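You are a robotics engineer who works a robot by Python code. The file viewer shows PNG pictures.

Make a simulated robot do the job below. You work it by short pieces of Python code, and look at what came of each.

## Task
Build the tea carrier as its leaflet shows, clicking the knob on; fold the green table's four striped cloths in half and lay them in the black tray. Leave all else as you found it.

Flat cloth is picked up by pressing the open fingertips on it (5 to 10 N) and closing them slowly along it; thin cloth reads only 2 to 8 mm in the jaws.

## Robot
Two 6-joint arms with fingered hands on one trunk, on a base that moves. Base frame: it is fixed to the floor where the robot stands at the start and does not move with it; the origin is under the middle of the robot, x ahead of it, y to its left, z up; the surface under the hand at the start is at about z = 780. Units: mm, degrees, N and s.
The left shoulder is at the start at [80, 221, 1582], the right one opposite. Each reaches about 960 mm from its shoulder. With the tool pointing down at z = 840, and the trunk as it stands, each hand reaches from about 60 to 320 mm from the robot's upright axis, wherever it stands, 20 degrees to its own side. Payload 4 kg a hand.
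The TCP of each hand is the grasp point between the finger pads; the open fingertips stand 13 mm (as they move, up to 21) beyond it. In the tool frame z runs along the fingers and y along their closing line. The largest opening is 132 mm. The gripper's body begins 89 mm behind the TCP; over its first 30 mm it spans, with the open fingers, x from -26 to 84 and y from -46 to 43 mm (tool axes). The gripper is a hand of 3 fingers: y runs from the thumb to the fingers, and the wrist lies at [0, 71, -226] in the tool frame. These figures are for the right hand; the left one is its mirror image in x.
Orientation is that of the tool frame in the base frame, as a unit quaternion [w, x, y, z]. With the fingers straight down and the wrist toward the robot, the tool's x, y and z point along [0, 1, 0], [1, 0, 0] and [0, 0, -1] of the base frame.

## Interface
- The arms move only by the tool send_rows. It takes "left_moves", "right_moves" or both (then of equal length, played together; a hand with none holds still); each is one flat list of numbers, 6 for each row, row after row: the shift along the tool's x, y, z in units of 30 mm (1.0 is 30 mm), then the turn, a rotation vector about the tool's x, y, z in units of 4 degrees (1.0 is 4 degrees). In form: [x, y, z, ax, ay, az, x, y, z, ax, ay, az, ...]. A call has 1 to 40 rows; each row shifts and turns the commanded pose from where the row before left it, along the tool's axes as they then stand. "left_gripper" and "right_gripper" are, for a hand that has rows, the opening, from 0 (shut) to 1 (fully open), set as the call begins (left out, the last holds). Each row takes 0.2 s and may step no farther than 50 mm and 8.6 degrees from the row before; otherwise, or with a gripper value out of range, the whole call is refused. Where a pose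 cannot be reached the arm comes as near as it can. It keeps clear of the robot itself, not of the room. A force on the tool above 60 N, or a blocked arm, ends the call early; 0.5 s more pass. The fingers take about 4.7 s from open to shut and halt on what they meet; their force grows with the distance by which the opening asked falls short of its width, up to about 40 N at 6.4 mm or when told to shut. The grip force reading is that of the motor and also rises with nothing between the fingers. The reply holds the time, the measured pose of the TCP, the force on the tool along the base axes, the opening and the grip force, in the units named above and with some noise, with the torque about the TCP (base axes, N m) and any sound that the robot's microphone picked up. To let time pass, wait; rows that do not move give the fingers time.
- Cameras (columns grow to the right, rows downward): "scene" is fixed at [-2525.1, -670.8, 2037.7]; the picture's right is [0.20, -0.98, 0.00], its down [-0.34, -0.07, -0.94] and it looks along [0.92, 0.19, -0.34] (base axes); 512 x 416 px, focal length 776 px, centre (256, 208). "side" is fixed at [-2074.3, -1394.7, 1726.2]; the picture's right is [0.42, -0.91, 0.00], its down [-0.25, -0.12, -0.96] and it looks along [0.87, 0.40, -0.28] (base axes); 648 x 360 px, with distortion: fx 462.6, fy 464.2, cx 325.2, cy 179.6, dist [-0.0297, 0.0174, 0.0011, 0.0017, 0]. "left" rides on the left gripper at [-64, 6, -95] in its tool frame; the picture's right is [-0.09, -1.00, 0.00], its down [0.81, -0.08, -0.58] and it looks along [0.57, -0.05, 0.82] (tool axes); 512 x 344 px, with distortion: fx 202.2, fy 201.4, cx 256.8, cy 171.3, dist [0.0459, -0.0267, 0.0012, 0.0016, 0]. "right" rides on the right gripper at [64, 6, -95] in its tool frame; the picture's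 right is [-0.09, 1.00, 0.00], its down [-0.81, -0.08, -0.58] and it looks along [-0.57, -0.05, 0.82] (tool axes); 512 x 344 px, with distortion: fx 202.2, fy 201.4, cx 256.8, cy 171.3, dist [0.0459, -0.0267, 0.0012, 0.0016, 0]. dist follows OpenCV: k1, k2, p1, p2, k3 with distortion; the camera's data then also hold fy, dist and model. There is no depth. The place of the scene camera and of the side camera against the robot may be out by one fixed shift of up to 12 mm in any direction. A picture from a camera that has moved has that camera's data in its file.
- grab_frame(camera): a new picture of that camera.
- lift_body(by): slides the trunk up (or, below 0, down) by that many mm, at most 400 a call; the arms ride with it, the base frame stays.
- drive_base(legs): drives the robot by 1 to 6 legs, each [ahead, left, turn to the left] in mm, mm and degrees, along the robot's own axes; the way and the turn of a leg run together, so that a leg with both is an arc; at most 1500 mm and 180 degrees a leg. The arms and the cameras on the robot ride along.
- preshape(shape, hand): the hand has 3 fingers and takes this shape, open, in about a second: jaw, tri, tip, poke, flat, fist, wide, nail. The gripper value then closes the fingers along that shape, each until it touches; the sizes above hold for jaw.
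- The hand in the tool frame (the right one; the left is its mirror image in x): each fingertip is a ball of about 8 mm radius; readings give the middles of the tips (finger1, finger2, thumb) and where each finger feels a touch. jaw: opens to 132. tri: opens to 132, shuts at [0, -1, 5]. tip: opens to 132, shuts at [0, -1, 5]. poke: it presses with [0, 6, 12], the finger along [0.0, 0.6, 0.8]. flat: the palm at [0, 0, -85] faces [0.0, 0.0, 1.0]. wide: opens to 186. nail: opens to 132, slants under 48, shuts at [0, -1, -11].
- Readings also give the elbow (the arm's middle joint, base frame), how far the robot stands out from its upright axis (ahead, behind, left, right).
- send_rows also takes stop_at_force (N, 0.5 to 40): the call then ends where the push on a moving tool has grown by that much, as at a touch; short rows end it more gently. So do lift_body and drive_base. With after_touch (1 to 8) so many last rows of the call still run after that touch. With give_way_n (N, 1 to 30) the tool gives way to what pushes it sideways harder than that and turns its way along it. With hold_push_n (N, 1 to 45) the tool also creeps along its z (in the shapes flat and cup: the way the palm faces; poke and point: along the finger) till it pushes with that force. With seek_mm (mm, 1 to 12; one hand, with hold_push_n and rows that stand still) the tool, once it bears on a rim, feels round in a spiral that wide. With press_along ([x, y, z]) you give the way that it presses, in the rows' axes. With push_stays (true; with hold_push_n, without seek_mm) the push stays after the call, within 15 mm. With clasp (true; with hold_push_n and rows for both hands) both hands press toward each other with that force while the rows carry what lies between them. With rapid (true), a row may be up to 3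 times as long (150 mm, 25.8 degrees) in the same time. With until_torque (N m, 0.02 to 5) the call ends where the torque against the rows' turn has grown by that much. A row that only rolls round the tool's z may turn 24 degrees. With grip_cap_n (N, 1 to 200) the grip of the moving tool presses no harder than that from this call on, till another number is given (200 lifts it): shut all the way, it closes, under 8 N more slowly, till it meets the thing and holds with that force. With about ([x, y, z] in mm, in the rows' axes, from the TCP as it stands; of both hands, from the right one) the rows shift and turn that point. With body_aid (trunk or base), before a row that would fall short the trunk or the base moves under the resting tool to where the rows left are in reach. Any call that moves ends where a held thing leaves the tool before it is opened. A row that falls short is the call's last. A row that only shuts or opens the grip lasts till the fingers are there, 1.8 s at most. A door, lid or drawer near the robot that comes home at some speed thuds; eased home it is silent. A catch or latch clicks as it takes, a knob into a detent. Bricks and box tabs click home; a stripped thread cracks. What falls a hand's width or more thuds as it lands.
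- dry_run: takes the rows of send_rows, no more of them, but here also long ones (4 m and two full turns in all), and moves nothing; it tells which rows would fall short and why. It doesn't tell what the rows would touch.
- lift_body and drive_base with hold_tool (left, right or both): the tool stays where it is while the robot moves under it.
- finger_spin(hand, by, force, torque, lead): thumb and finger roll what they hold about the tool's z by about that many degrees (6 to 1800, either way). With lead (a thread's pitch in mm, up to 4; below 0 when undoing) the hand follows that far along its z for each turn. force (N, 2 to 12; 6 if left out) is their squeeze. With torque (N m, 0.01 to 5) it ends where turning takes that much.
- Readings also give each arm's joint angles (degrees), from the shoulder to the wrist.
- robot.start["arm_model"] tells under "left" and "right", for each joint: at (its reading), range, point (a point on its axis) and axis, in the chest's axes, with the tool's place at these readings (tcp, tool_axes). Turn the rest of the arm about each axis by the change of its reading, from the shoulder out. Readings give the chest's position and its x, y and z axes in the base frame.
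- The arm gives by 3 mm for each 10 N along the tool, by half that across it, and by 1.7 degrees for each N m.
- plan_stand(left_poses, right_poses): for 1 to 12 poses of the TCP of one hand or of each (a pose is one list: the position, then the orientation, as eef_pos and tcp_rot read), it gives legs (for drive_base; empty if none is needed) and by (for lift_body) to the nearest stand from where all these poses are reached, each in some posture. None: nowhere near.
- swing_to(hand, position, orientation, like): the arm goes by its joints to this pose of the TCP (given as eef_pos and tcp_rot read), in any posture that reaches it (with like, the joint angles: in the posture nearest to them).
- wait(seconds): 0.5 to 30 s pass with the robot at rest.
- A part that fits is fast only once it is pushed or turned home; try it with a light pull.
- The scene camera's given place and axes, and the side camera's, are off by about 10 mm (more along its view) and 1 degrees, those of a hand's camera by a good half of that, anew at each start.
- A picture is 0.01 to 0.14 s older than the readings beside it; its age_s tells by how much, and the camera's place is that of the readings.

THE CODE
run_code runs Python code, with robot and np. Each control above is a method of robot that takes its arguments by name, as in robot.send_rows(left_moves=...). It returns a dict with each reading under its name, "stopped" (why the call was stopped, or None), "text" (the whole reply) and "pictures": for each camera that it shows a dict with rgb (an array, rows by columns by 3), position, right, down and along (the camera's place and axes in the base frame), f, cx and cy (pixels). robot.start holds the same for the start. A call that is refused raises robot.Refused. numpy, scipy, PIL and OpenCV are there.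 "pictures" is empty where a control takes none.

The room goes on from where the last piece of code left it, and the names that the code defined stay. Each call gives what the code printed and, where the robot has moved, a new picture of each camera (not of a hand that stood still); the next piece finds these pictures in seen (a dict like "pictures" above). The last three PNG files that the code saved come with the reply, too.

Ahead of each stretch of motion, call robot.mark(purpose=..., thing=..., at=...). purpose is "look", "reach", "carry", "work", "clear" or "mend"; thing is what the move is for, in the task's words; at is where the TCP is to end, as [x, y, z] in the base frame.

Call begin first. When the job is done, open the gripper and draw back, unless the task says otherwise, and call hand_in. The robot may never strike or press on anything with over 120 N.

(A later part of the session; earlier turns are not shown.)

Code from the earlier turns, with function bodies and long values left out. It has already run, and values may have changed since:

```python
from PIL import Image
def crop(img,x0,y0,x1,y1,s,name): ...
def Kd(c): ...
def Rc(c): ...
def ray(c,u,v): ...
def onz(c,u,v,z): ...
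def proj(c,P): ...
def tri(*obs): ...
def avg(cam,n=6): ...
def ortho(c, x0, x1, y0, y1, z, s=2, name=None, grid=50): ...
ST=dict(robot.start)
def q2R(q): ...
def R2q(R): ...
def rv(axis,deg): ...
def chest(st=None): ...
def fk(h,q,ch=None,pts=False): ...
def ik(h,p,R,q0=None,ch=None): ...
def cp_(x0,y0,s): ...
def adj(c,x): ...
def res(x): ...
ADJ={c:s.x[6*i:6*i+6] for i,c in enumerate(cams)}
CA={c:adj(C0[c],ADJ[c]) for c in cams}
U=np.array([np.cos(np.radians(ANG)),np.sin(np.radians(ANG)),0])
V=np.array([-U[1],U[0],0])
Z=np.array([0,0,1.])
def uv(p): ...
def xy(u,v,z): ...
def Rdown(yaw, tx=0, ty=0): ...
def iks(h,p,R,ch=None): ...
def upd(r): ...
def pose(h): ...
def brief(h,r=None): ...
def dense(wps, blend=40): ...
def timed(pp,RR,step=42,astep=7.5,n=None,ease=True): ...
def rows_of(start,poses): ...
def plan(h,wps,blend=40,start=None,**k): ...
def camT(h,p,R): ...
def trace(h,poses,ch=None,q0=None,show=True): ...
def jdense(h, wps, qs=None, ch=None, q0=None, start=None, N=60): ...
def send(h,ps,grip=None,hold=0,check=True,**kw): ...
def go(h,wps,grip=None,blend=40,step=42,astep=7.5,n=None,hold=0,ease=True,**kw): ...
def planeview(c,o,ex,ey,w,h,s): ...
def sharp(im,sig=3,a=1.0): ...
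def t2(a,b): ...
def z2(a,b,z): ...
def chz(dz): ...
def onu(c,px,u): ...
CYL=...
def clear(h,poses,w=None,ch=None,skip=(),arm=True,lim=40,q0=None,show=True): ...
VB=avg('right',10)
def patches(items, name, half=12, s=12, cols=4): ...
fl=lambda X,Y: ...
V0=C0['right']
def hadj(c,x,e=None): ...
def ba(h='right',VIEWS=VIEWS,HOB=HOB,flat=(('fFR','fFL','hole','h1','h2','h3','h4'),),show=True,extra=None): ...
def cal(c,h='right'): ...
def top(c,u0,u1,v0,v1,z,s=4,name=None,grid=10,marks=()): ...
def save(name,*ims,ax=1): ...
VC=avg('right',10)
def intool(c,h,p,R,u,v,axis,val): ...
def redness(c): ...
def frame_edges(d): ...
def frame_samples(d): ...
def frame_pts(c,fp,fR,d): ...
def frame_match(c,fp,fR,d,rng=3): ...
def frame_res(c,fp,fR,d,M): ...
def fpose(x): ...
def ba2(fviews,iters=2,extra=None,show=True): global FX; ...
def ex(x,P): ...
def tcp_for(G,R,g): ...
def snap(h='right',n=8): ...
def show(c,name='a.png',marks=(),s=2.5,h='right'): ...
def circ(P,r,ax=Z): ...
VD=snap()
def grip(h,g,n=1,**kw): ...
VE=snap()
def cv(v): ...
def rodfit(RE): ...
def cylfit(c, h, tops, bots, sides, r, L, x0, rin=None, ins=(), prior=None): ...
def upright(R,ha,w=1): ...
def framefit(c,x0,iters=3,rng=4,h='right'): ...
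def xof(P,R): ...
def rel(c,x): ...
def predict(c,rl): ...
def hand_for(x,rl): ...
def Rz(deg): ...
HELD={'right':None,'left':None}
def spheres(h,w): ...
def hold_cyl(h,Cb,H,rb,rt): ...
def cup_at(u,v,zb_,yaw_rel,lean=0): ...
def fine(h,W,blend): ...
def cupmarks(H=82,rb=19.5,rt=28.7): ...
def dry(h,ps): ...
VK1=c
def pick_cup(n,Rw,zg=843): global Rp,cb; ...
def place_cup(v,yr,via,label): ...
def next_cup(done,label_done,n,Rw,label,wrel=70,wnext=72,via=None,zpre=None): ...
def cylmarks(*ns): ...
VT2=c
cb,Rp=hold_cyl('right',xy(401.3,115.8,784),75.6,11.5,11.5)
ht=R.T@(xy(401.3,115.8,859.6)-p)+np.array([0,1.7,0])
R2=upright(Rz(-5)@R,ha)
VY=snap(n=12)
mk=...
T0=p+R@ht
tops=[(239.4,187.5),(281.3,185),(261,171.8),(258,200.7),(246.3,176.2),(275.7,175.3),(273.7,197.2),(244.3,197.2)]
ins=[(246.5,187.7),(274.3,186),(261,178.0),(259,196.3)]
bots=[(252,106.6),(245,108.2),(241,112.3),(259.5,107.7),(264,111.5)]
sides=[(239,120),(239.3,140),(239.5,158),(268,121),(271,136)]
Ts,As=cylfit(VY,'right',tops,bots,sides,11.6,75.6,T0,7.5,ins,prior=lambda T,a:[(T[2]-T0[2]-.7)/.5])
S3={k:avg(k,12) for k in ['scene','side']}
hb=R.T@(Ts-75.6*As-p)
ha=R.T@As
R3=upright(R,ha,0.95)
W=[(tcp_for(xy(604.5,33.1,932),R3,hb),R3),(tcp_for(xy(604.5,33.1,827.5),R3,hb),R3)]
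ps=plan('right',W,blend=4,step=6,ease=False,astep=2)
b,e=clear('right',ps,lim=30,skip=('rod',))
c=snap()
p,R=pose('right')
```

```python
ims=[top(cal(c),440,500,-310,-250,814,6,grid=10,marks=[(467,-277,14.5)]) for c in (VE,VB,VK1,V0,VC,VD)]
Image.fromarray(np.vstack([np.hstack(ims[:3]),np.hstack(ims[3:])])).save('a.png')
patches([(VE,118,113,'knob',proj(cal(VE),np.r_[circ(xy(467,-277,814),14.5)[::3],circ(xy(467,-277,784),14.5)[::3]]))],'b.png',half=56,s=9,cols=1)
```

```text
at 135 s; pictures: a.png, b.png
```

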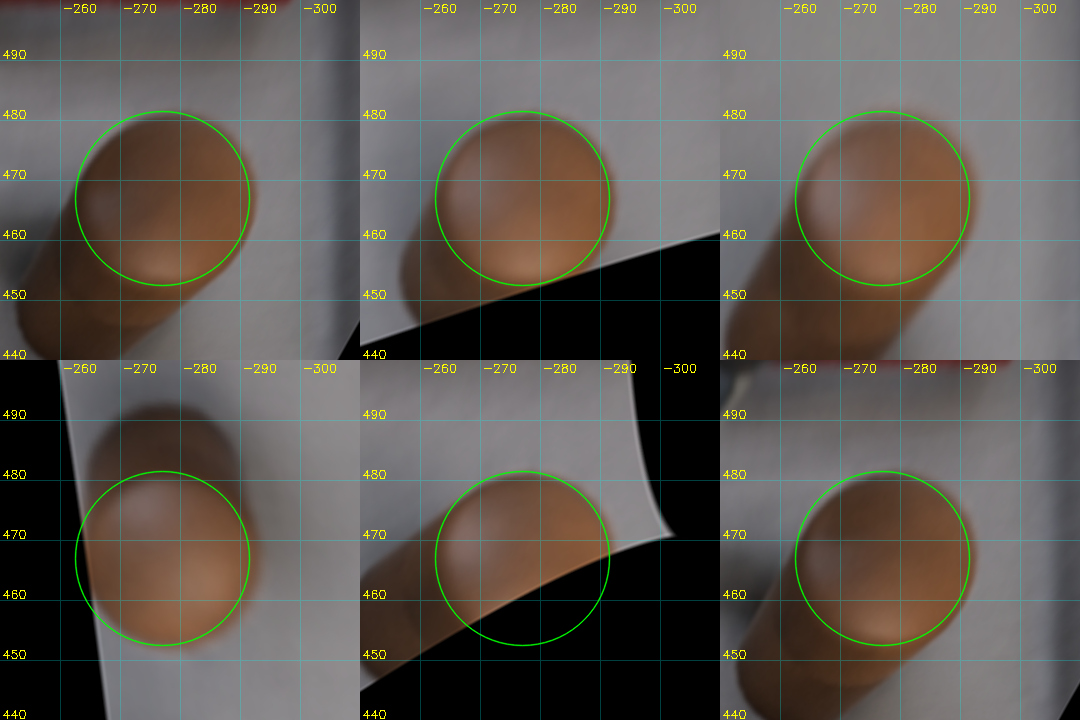

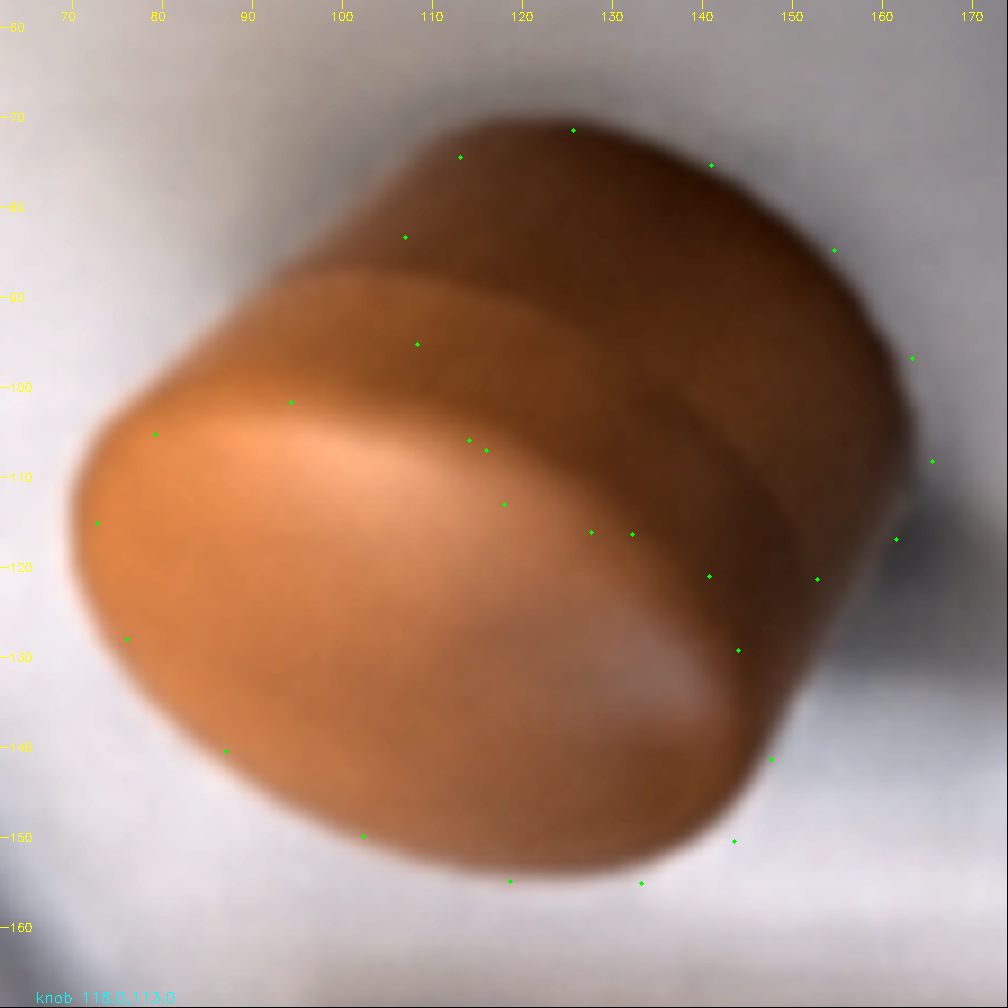

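```python
CYL['knob']=(466.5,-278.2,14.5,814); CYL['tubeon']=(604.5,33.1,11.5,905)
Rk=Rdown(108,0,-10); gK=np.array([0,1.9,4.2])
p,R=pose('right')
W=[(p+18*Z+R[:,0]*55,R),(tcp_for(xy(480,-240,880),Rk,gK),Rk),(tcp_for(xy(466.5,-278.2,838),Rk,gK),Rk)]
ps=plan('right',W,blend=[25,40],step=40)
b,e=clear('right',ps,w=46,lim=25); d_=dry('right',ps+[(tcp_for(xy(466.5,-278.2,802),Rk,gK),Rk)]); print(d_)
assert e<1 and min(x[0] for x in b.values())>2 and 'short' not in d_
robot.mark(purpose='clear',thing='the brown tube',at=W[0][0].tolist())
grip('right',48/132,1)
robot.mark(purpose='reach',thing='the knob',at=tcp_for(xy(466.5,-278.2,802),Rk,gK).tolist())
go('right',W,blend=[25,40],step=40)
c=snap(n=6); show(c,marks=cylmarks(*[k for k in CYL if k!='rod']),s=2)
```

```text
n 11 ikerr 0.0 {'rod': (13, 'ftip', 0), 'tubeon': (9, 'ftip', 0), 'knob': (19, 'ftip', 10)} ('qmin', array([-18., -14.,  72., -39., -93., -99.]), 'qmax', array([ 21.,  16., 102., -37., -60., -74.]))
every row is in reach
right t 136.9 uvz [604.9  29.8 891.8] xyz [ 593.1 -122.6  891.8] F [0.8, 0.7, 0.6] M [-0.09, 0.19, -0.01] w 47.6 gf 0.1 q [-18.0, 19.4, 0.0, 66.8, -37.8, -88.7, -72.7] stop None
   tips [[12.3, 31.4, 5.2], [-12.4, 32.2, 5.2], [0.0, -33.3, 4.4]]
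right t 139.6 uvz [ 466.8 -280.4  841.7] xyz [ 381.7 -388.3  841.7] F [0.6, 1.0, 0.3] M [-0.15, 0.15, -0.03] w 47.9 gf 0.0 q [21.4, -14.5, 0.0, 96.7, -36.8, -60.7, -99.1] stop None
at 140 s; pictures: scene, right, side, a.png
```

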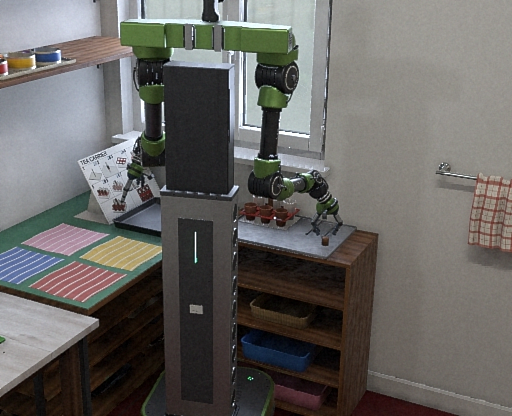

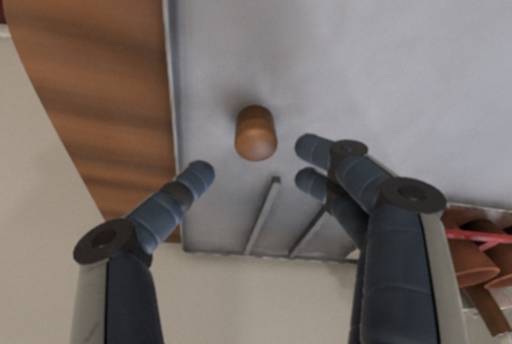

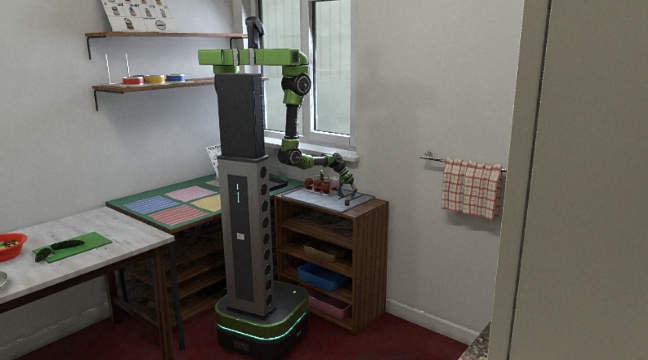

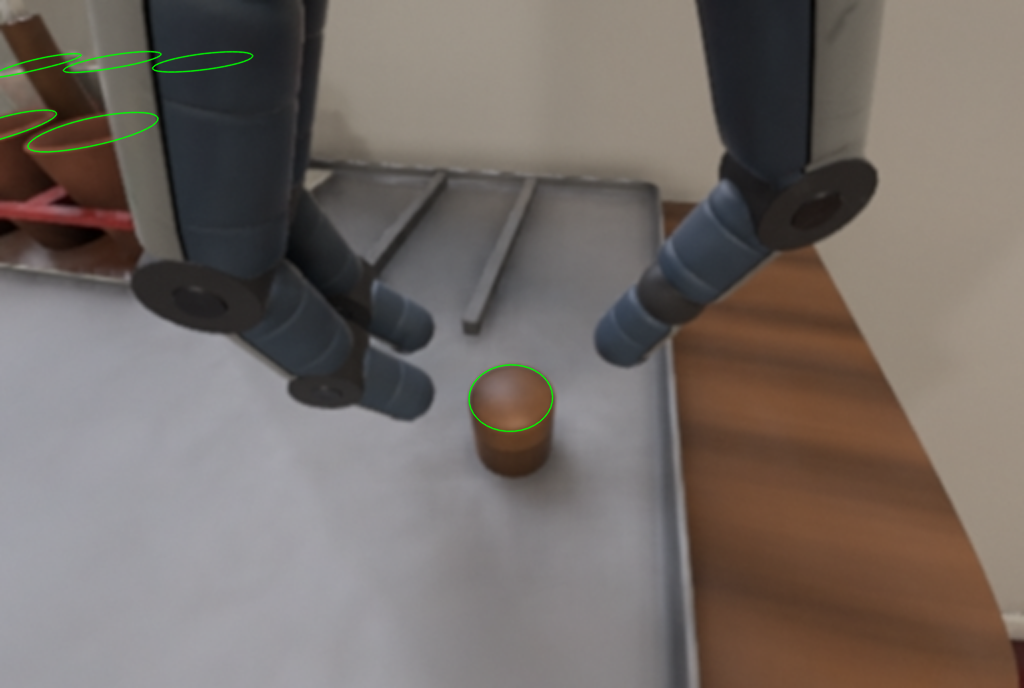

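```python
go('right',[(tcp_for(xy(466.5,-278.2,802.5),Rk,gK),Rk)],step=14)
VZ0=snap(n=8)
grip('right',0,2,grip_cap_n=35)
VZ=snap(n=8)
mk=np.r_[circ(xy(466.5,-278.2,814),14.5)[::3],circ(xy(466.5,-278.2,784),14.5)[::3]]
patches([(VZ0,257,165,'open',proj(cal(VZ0),mk)),(VZ,257,165,'shut',proj(cal(VZ),mk))],'a.png',half=45,s=7,cols=2)
```

```text
right t 140.7 uvz [ 466.4 -280.2  806.8] xyz [ 381.4 -388.1  806.8] F [0.9, 1.3, 0.7] M [-0.18, 0.2, -0.05] w 47.9 gf 0.2 q [21.2, -13.3, 0.0, 89.4, -39.7, -55.6, -93.9] stop None
right t 143.0 uvz [ 466.3 -280.2  806.6] xyz [ 381.3 -388.   806.6] F [0.7, 1.2, 0.7] M [-0.16, 0.17, -0.03] w 23.5 gf 28.9 q [21.2, -13.3, 0.0, 89.4, -39.7, -55.6, -93.9] stop None
    ['right_touch: [[8.9, 15.0, 4.9], [-9.9, 16.1, 5.0], [-1.5, -11.2, 2.5]]']
   tips [[11.8, 18.6, 5.3], [-12.2, 19.8, 5.2], [-0.2, -17.0, 1.5]]
at 143 s; pictures: scene, right, side, a.png
```

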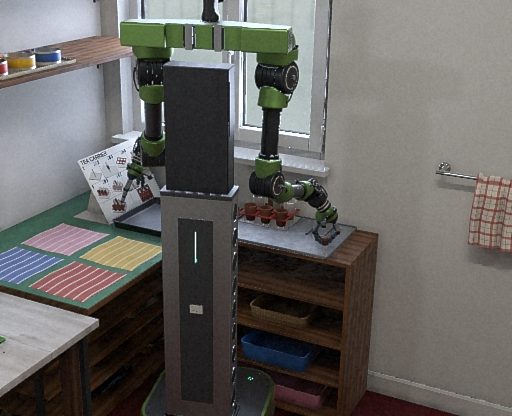

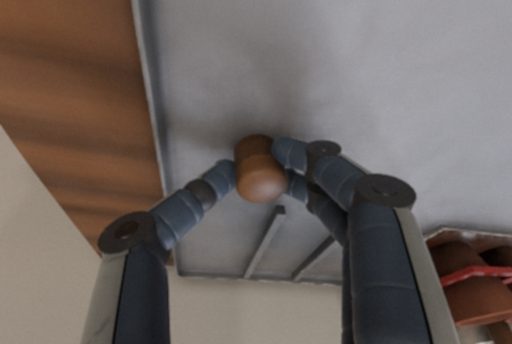

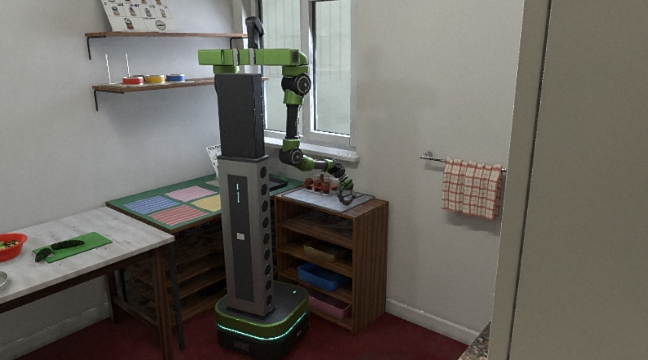

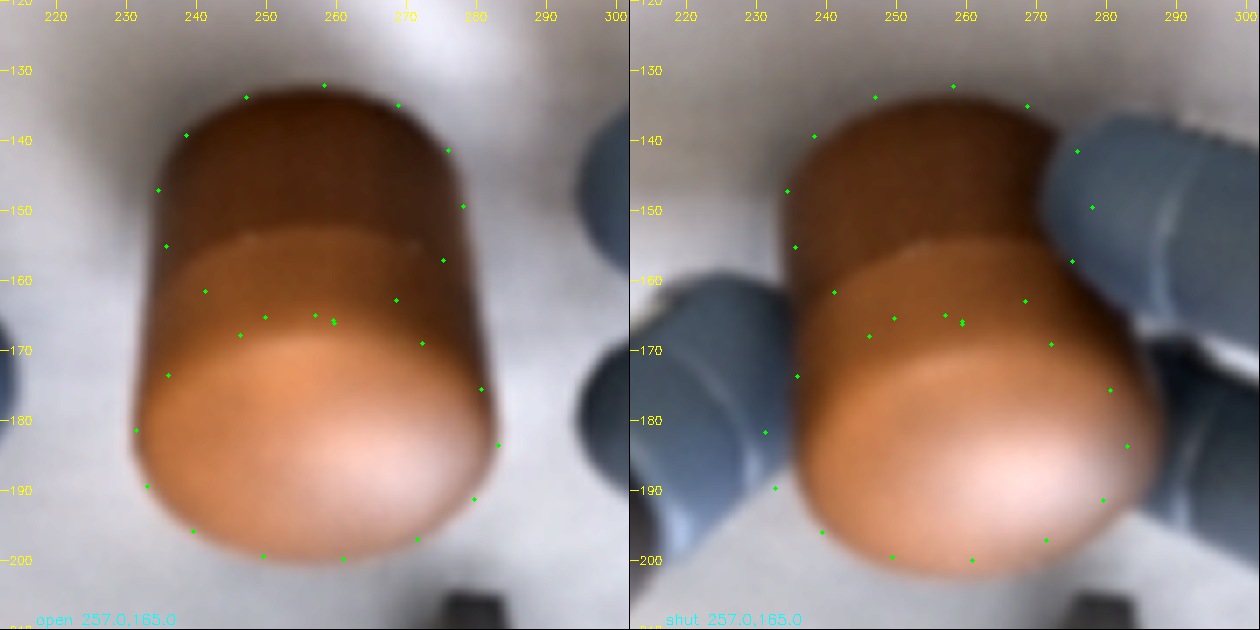

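```python
del CYL['knob']
p,R=pose('right')
T0=xy(466.5,-278.2,814)
tops=[(235.3,186),(288.3,182),(258,202.5),(245,199.7),(238.5,194),(273,199.5),(282,192.5)]
bots=[(257,133.5),(246,135.8),(238,141),(268,135.8)]; sides=[(233.2,150),(233.8,158),(235,184),(286.5,174)]
Ts,As=cylfit(VZ,'right',tops,bots,sides,14.6,30,T0,prior=lambda T,a:[(T[2]-T0[2]-1)/.5])
ht=R.T@(Ts-p); hb=R.T@(Ts-30*As-p); ha=R.T@As; print(ht,hb,ha*57.3)
R2=upright(R,ha)
HELD['right']=np.r_[circ(hb,14.5,ha),circ(ht,14.5,ha)]
robot.mark(purpose='carry',thing='the knob, onto the rod',at=tcp_for(xy(604.5,33.1,905),R2,hb).tolist())
ps=plan('right',[(p+100*Z+10*V,R),(tcp_for(xy(570,-30,945),R2,hb),R2),(tcp_for(xy(604.5,33.1,938),R2,hb),R2)],blend=[70,40],step=38)
b,e=clear('right',ps,lim=30,skip=('shelf',)); assert e<1 and min(x[0] for x in b.values())>8
send('right',ps)
VN1=snap(n=12); p,R=pose('right'); print('bottom',uv(p+R@hb))
mk=np.r_[circ(p+R@hb,14.5,R@ha)[::3],circ(p+R@ht,14.5,R@ha)[::3],[xy(599.5,38.1,916.8),xy(599.5,28.1,916.8),xy(609.5,28.1,916.8)]]
patches([(VN1,257,155,'knob',proj(cal(VN1),mk))],'a.png',half=54,s=10,cols=1)
```

```text
cyl top [ 464.6 -275.9  815.5] tilt [-4.7  4.9] bottom [ 467.  -278.5  785.7] res [-0.1  0.5  0.9  0.4 -0.9  1.1 -1.5 -0.   0.2  0.9  0.2 -0.1 -0.4  0.2  0.1 -1.2  1.2  1. ]
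[-1.3  4.5 -8.8] [ 2.5  1.5 20.8] [ -7.3   5.9 -56.5]
n 13 ikerr 0.0 {'rod': (16, 'held', 11), 'sill': (27, 'tPIP', 12)} ('qmin', array([ -16.,  -15.,   78.,  -39.,  -99., -100.]), 'qmax', array([ 21.,  19., 108., -35., -58., -79.]))
right t 146.3 uvz [606.9  29.9 957.9] xyz [ 595.1 -123.   957.9] F [0.0, 0.4, -0.3] M [-0.07, 0.01, 0.01] w 23.5 gf 35.5 q [-16.6, 19.0, 0.0, 78.9, -35.2, -98.5, -78.8] stop None
    ['right_touch: [[9.3, 13.6, 4.6], [-8.7, 15.5, 4.8], [-0.4, -12.4, 1.1]]']
bottom [605.9  33.3 937.2]
at 146 s; pictures: scene, right, side, a.png
```

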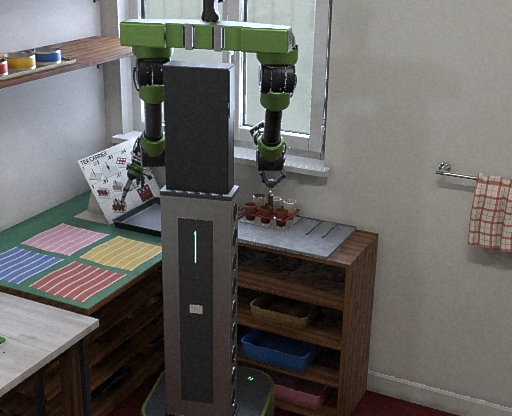

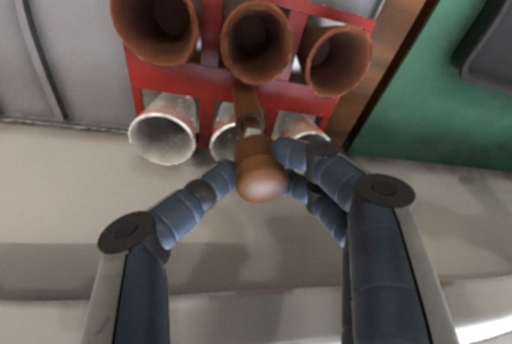

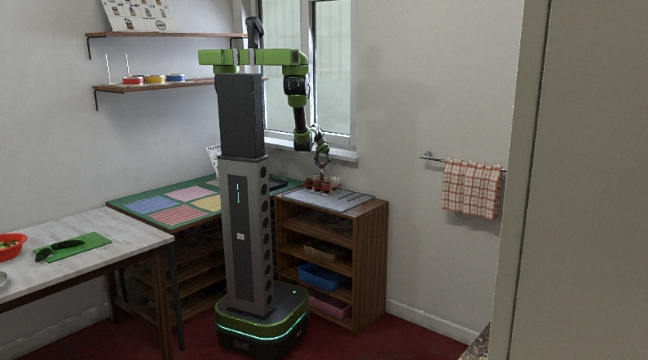

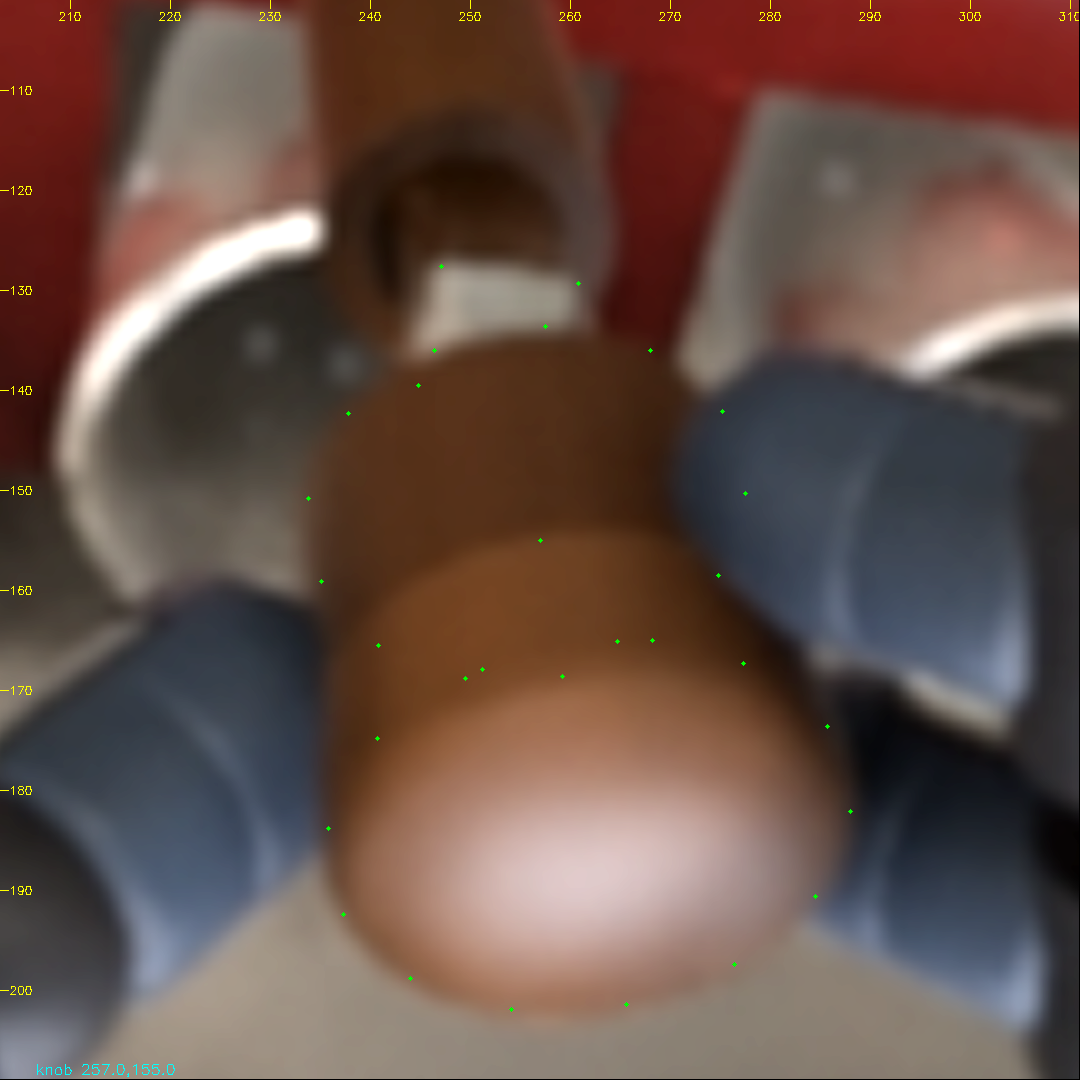

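```python
hb=hb+np.array([-0.4,0,0]); HELD['right']=None
p,R=pose('right')
W=[(tcp_for(xy(604.5,33.1,929),R,hb),R),(tcp_for(xy(604.5,33.1,903),R,hb),R)]
ps=plan('right',W,blend=3,step=3,ease=False)
b,e=clear('right',ps,lim=30,skip=('rod','tubeon'))
robot.mark(purpose='work',thing='the knob, clicked onto the rod',at=W[1][0].tolist())
r=send('right',ps,stop_at_force=8)
print([l for l in r['text'].split('\n') if not l.startswith(('left_','right_'))])
c=snap(n=8); p,R=pose('right'); print('bottom',uv(p+R@hb))
mk=np.r_[circ(p+R@hb,14.5,R@ha)[::3],circ(p+R@ht,14.5,R@ha)[::3]]
patches([(c,257,150,'knob',proj(cal(c),mk))],'a.png',half=60,s=8,cols=1)
```

```text
n 12 ikerr 0.0 {'sill': (14, 'tab', 10)} ('qmin', array([-16.,  19.,  72., -35., -98., -79.]), 'qmax', array([-16.,  19.,  78., -35., -93., -75.]))
right t 149.1 uvz [605.   29.3 926.4] xyz [ 593.1 -123.1  926.4] F [0.7, 2.0, 3.7] M [-0.16, 0.12, 0.0] w 23.1 gf 35.2 q [-16.6, 18.8, 0.0, 73.8, -34.8, -94.1, -75.7] stop None
    ['right_touch: [[9.2, 13.3, 4.9], [-9.3, 15.1, 4.5], [-0.4, -11.5, 3.2]]']
['time: 149.1', "right joints allow a turn about the tool's z of: [50.0, -90.0]", 'trunk travel left (down, up): [-774.0, 66.0]', 'robot x, y, heading: [2.3, -1.3, 0.0]', 'stands out: [620.0, 290.0, 510.0, 310.0]', 'chest position: [2.9, 1.7, 1521.9]', 'chest axes: [[1.0, 0.0001, -0.0019], [-0.0001, 1.0, -0.0011], [0.0019, 0.0011, 1.0]]']
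bottom [604.4  32.9 905.8]
at 149 s; pictures: scene, right, side, a.png
```

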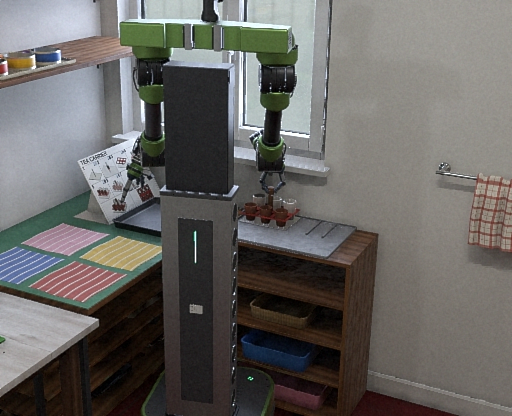

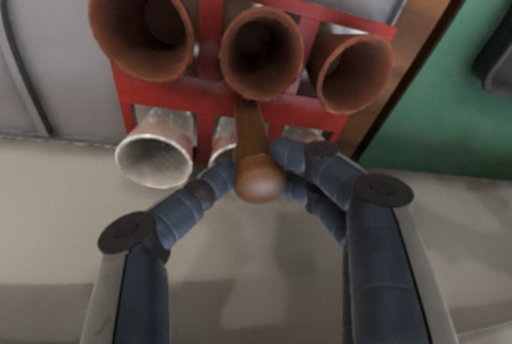

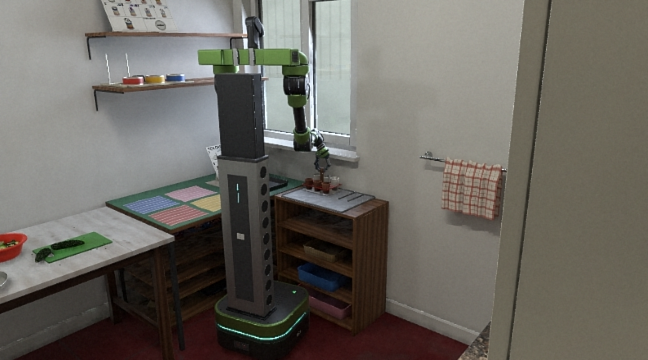

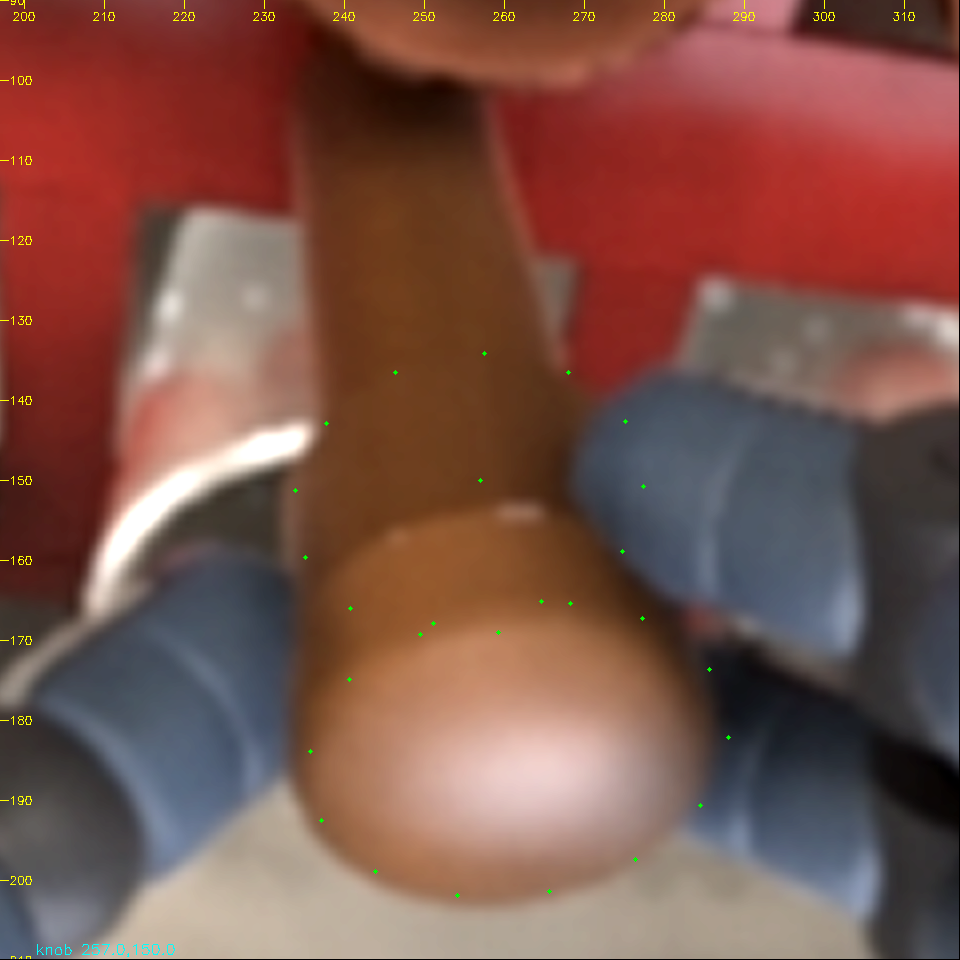

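```python
def other(r): return [l for l in r['text'].split('\n') if not l.startswith(('left_','right_','time','trunk','robot x','stands','chest','right joints','left joints'))]
def nudge(h,d,n,hold=0,**kw):
    p,R=pose(h); rows=(list(R.T@np.array(d,float)/n/30)+[0,0,0])*n+[0.]*6*hold
    r=upd(robot.send_rows(**{h+'_moves':[float(x) for x in rows]},**kw)); brief(h); print('   ',other(r),ST[h+'_fingertips']); return r
r=nudge('right',-7*Z,6,stop_at_force=24)
c=snap(n=8); p,R=pose('right'); print('bottom',uv(p+R@hb))
mk=np.r_[circ(p+R@hb,14.5,R@ha)[::3],circ(p+R@ht,14.5,R@ha)[::3]]
patches([(c,257,150,'knob',proj(cal(c),mk))],'a.png',half=60,s=8,cols=1)
```

```text
right t 150.6 uvz [605.3  29.9 923.7] xyz [ 593.5 -122.6  923.7] F [-1.1, 1.7, 14.9] M [-0.15, 0.15, 0.01] w 23.5 gf 35.0 q [-16.6, 19.0, 0.0, 73.0, -34.9, -93.5, -75.2] stop None
    ['right_touch: [[8.7, 13.0, 4.2], [-10.2, 15.0, 3.5], [0.0, -13.0, 3.5]]', 'heard: snap']
    ['heard: snap'] [[12.2, 16.8, 3.4], [-12.3, 18.9, 3.3], [0.3, -17.5, 3.3]]
bottom [604.8  33.5 903.1]
at 151 s; pictures: scene, side, a.png
```

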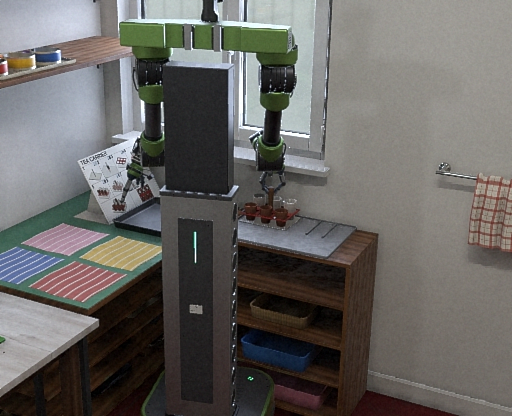

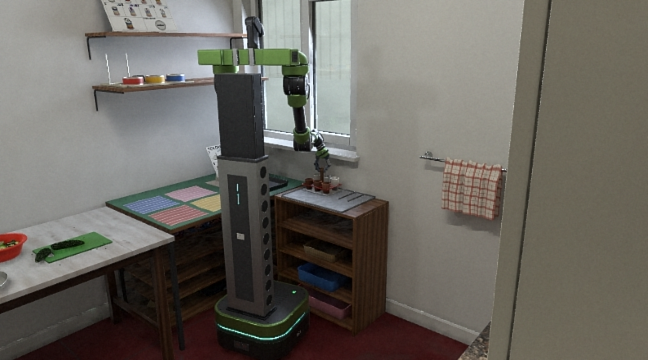

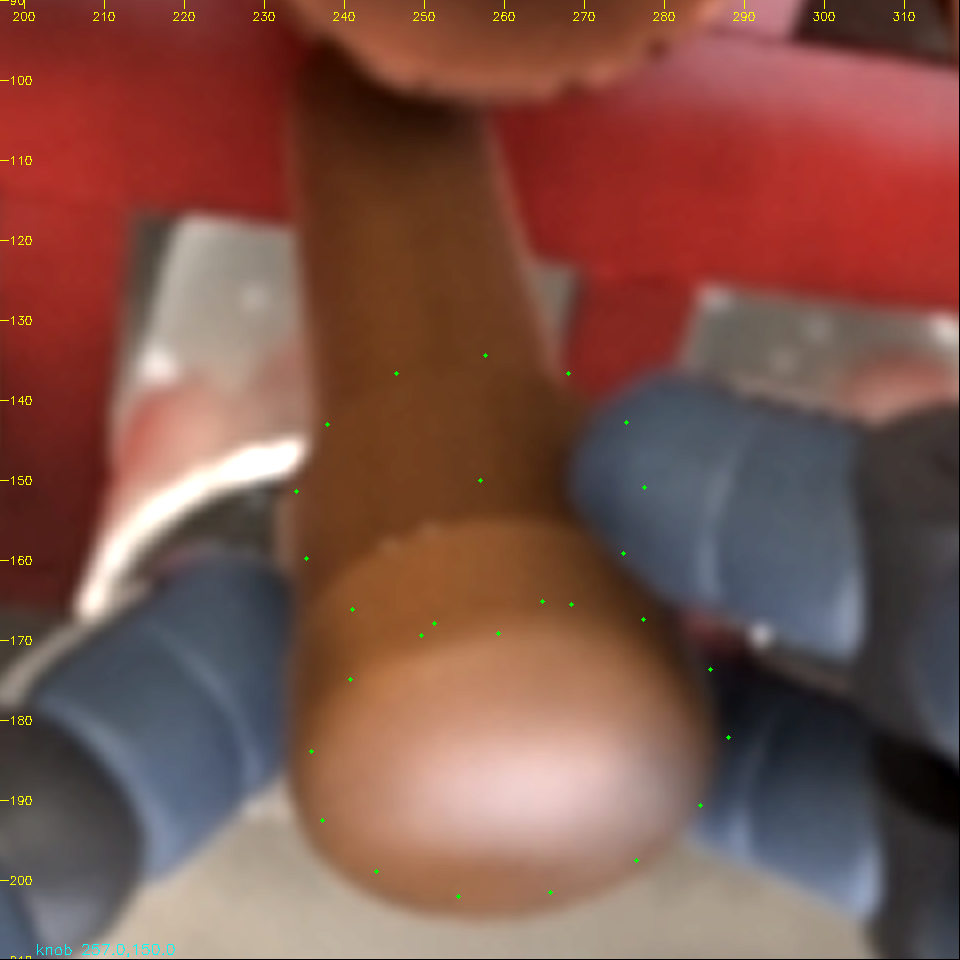

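```python
r=nudge('right',11.5*Z,6,hold=2)
print(ST.get('right_mean force'))
c=snap(n=8); p,R=pose('right'); print('bottom',uv(p+R@hb))
mk=np.r_[circ(p+R@hb,14.5,R@ha)[::3],circ(p+R@ht,14.5,R@ha)[::3]]
patches([(c,257,150,'knob',proj(cal(c),mk))],'a.png',half=60,s=8,cols=1)
```

```text
right t 152.3 uvz [605.1  30.2 925.1] xyz [ 593.4 -122.3  925.1] F [0.2, 2.6, -8.0] M [-0.18, 0.13, 0.0] w 22.8 gf 35.2 q [-16.7, 18.8, 0.0, 73.8, -34.9, -94.3, -75.6] stop None
    ['right_touch: [[9.0, 13.5, 4.4], [-8.3, 14.6, 3.7], [-0.3, -12.7, 3.2]]']
    [] [[12.2, 16.8, 3.4], [-12.3, 18.9, 3.3], [0.3, -17.5, 3.3]]
[0.07, 2.6, -6.38]
bottom [604.5  33.6 904.5]
at 152 s; pictures: scene, side, a.png
```

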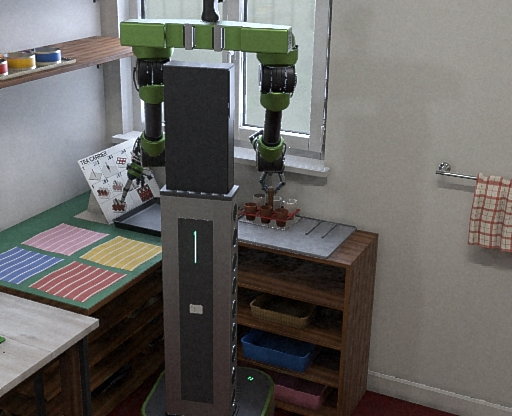

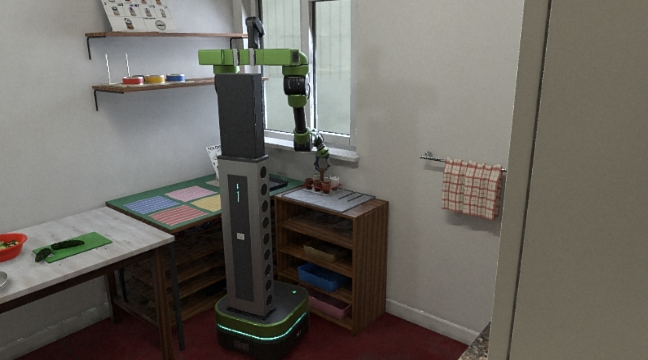

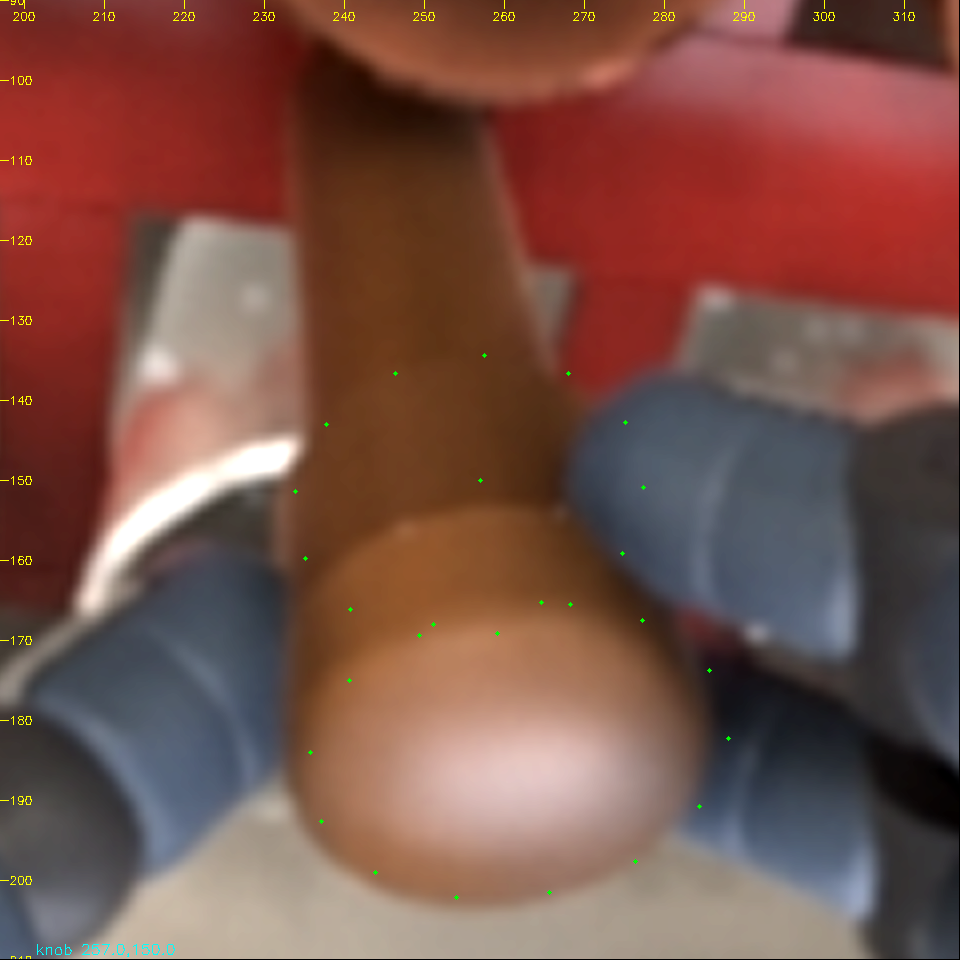

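```python
robot.mark(purpose='clear',thing='the knob',at=xy(470,10,960).tolist())
r=nudge('right',-3*Z,2)
grip('right',56/132,1)
p,R=pose('right'); CYL['knobon']=(604.5,33.1,14.5,935)
W=[(p+8*Z+R[:,0]*45,R),(xy(480,0,965),Rdown(125,0,-8))]
ps=plan('right',W,blend=25,step=36); clear('right',ps,lim=25)
send('right',ps)
VDONE=snap(n=8); show(VDONE,s=2.5)
```

```text
right t 153.0 uvz [605.2  30.2 924.9] xyz [ 593.5 -122.3  924.9] F [-0.9, 2.2, -4.0] M [-0.18, 0.17, 0.01] w 22.8 gf 35.3 q [-16.7, 18.9, 0.0, 73.6, -34.9, -94.1, -75.5] stop None
    ['right_touch: [[8.4, 13.1, 4.0], [-8.8, 14.4, 3.5], [-0.1, -13.1, 3.1]]']
    [] [[12.2, 16.8, 3.4], [-12.3, 18.9, 3.3], [0.3, -17.5, 3.3]]
right t 154.7 uvz [605.2  30.2 925.2] xyz [ 593.5 -122.3  925.2] F [1.3, 0.9, 0.1] M [-0.14, 0.23, 0.0] w 55.4 gf 0.0 q [-16.7, 18.9, 0.0, 73.6, -34.8, -94.2, -75.6] stop None
   tips [[11.9, 36.0, 5.8], [-12.2, 35.8, 4.4], [0.3, -36.5, 4.4]]
n 6 ikerr 0.0 {'rod': (18, 'ftip', 0), 'tubeon': (22, 'ftip', 0), 'knobon': (10, 'ftip', 0)} ('qmin', array([-25.,  -2.,  76., -41., -97., -90.]), 'qmax', array([-17.,  17., 106., -35., -95., -76.]))
right t 156.4 uvz [480.1  -1.5 964.5] xyz [ 464.4 -121.6  964.5] F [0.6, 1.3, 0.9] M [-0.19, 0.16, -0.04] w 55.4 gf 0.0 q [-25.0, -2.6, 0.0, 106.2, -40.7, -97.1, -90.1] stop None
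at 156 s; pictures: scene, right, side, a.png
```

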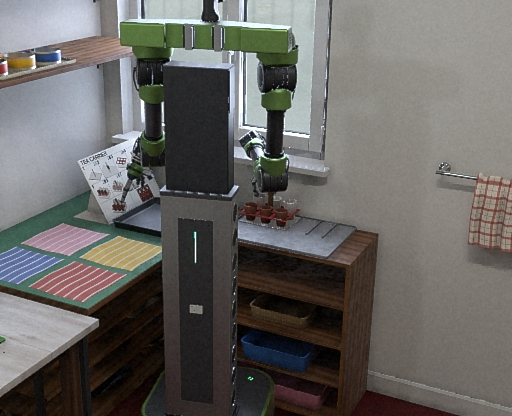

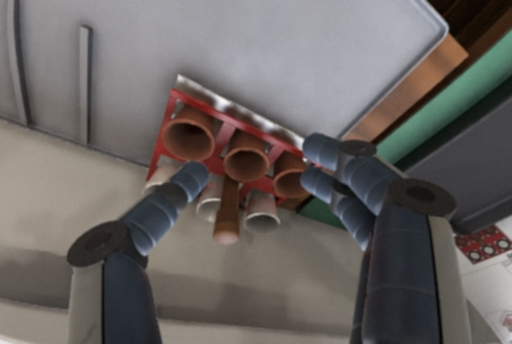

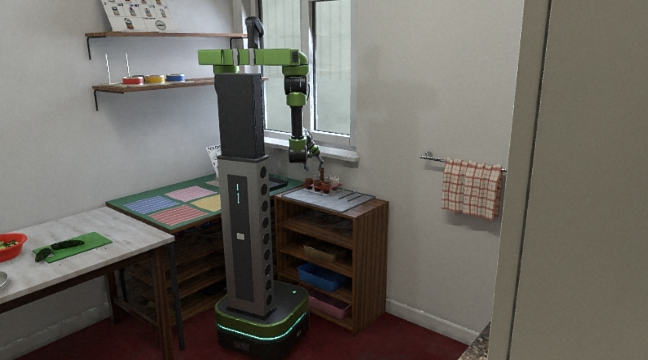

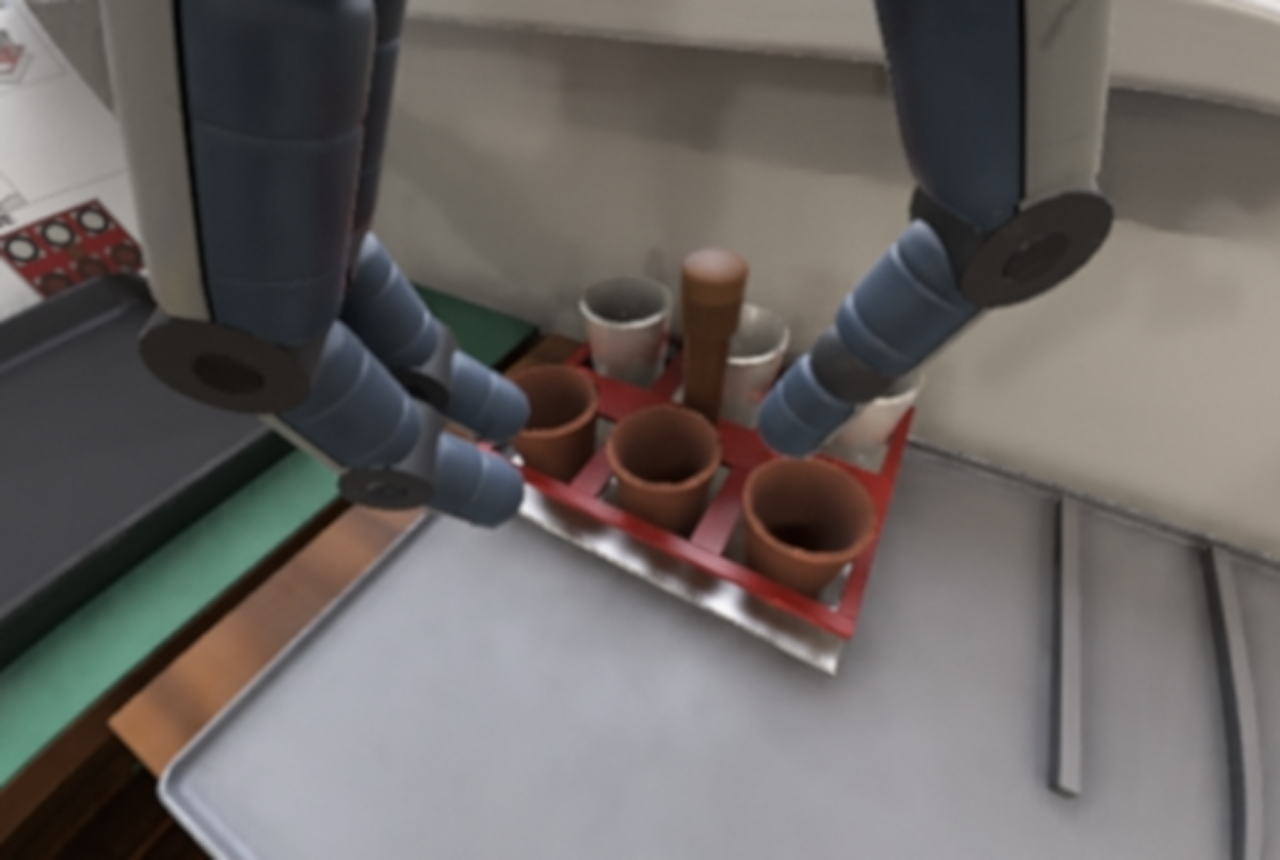

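```python
zr=812
ims=[top(CA['left'],150,680,210,680,zr,1.3,grid=50),top(cal(VT2),150,680,210,680,zr,1.3,grid=50),top(cal(VDONE),150,680,210,680,zr,1.3,grid=50),top(CA['scene'],150,680,210,680,zr,1.3,grid=50)]
Image.fromarray(np.vstack([np.hstack(ims[:2]),np.hstack(ims[2:])])).save('a.png')
S4={k:avg(k,12) for k in ['scene','side']}
for k in S4: S4[k]=adj(S4[k],ADJ[k])
crop(sharp(S4['side']['rgb'],1,.5),140,220,400,360,5,'b.png')
crop(sharp(S4['scene']['rgb'],1,.5),0,230,300,416,4,'c.png')
```

```text
at 156 s; pictures: a.png, b.png, c.png
```

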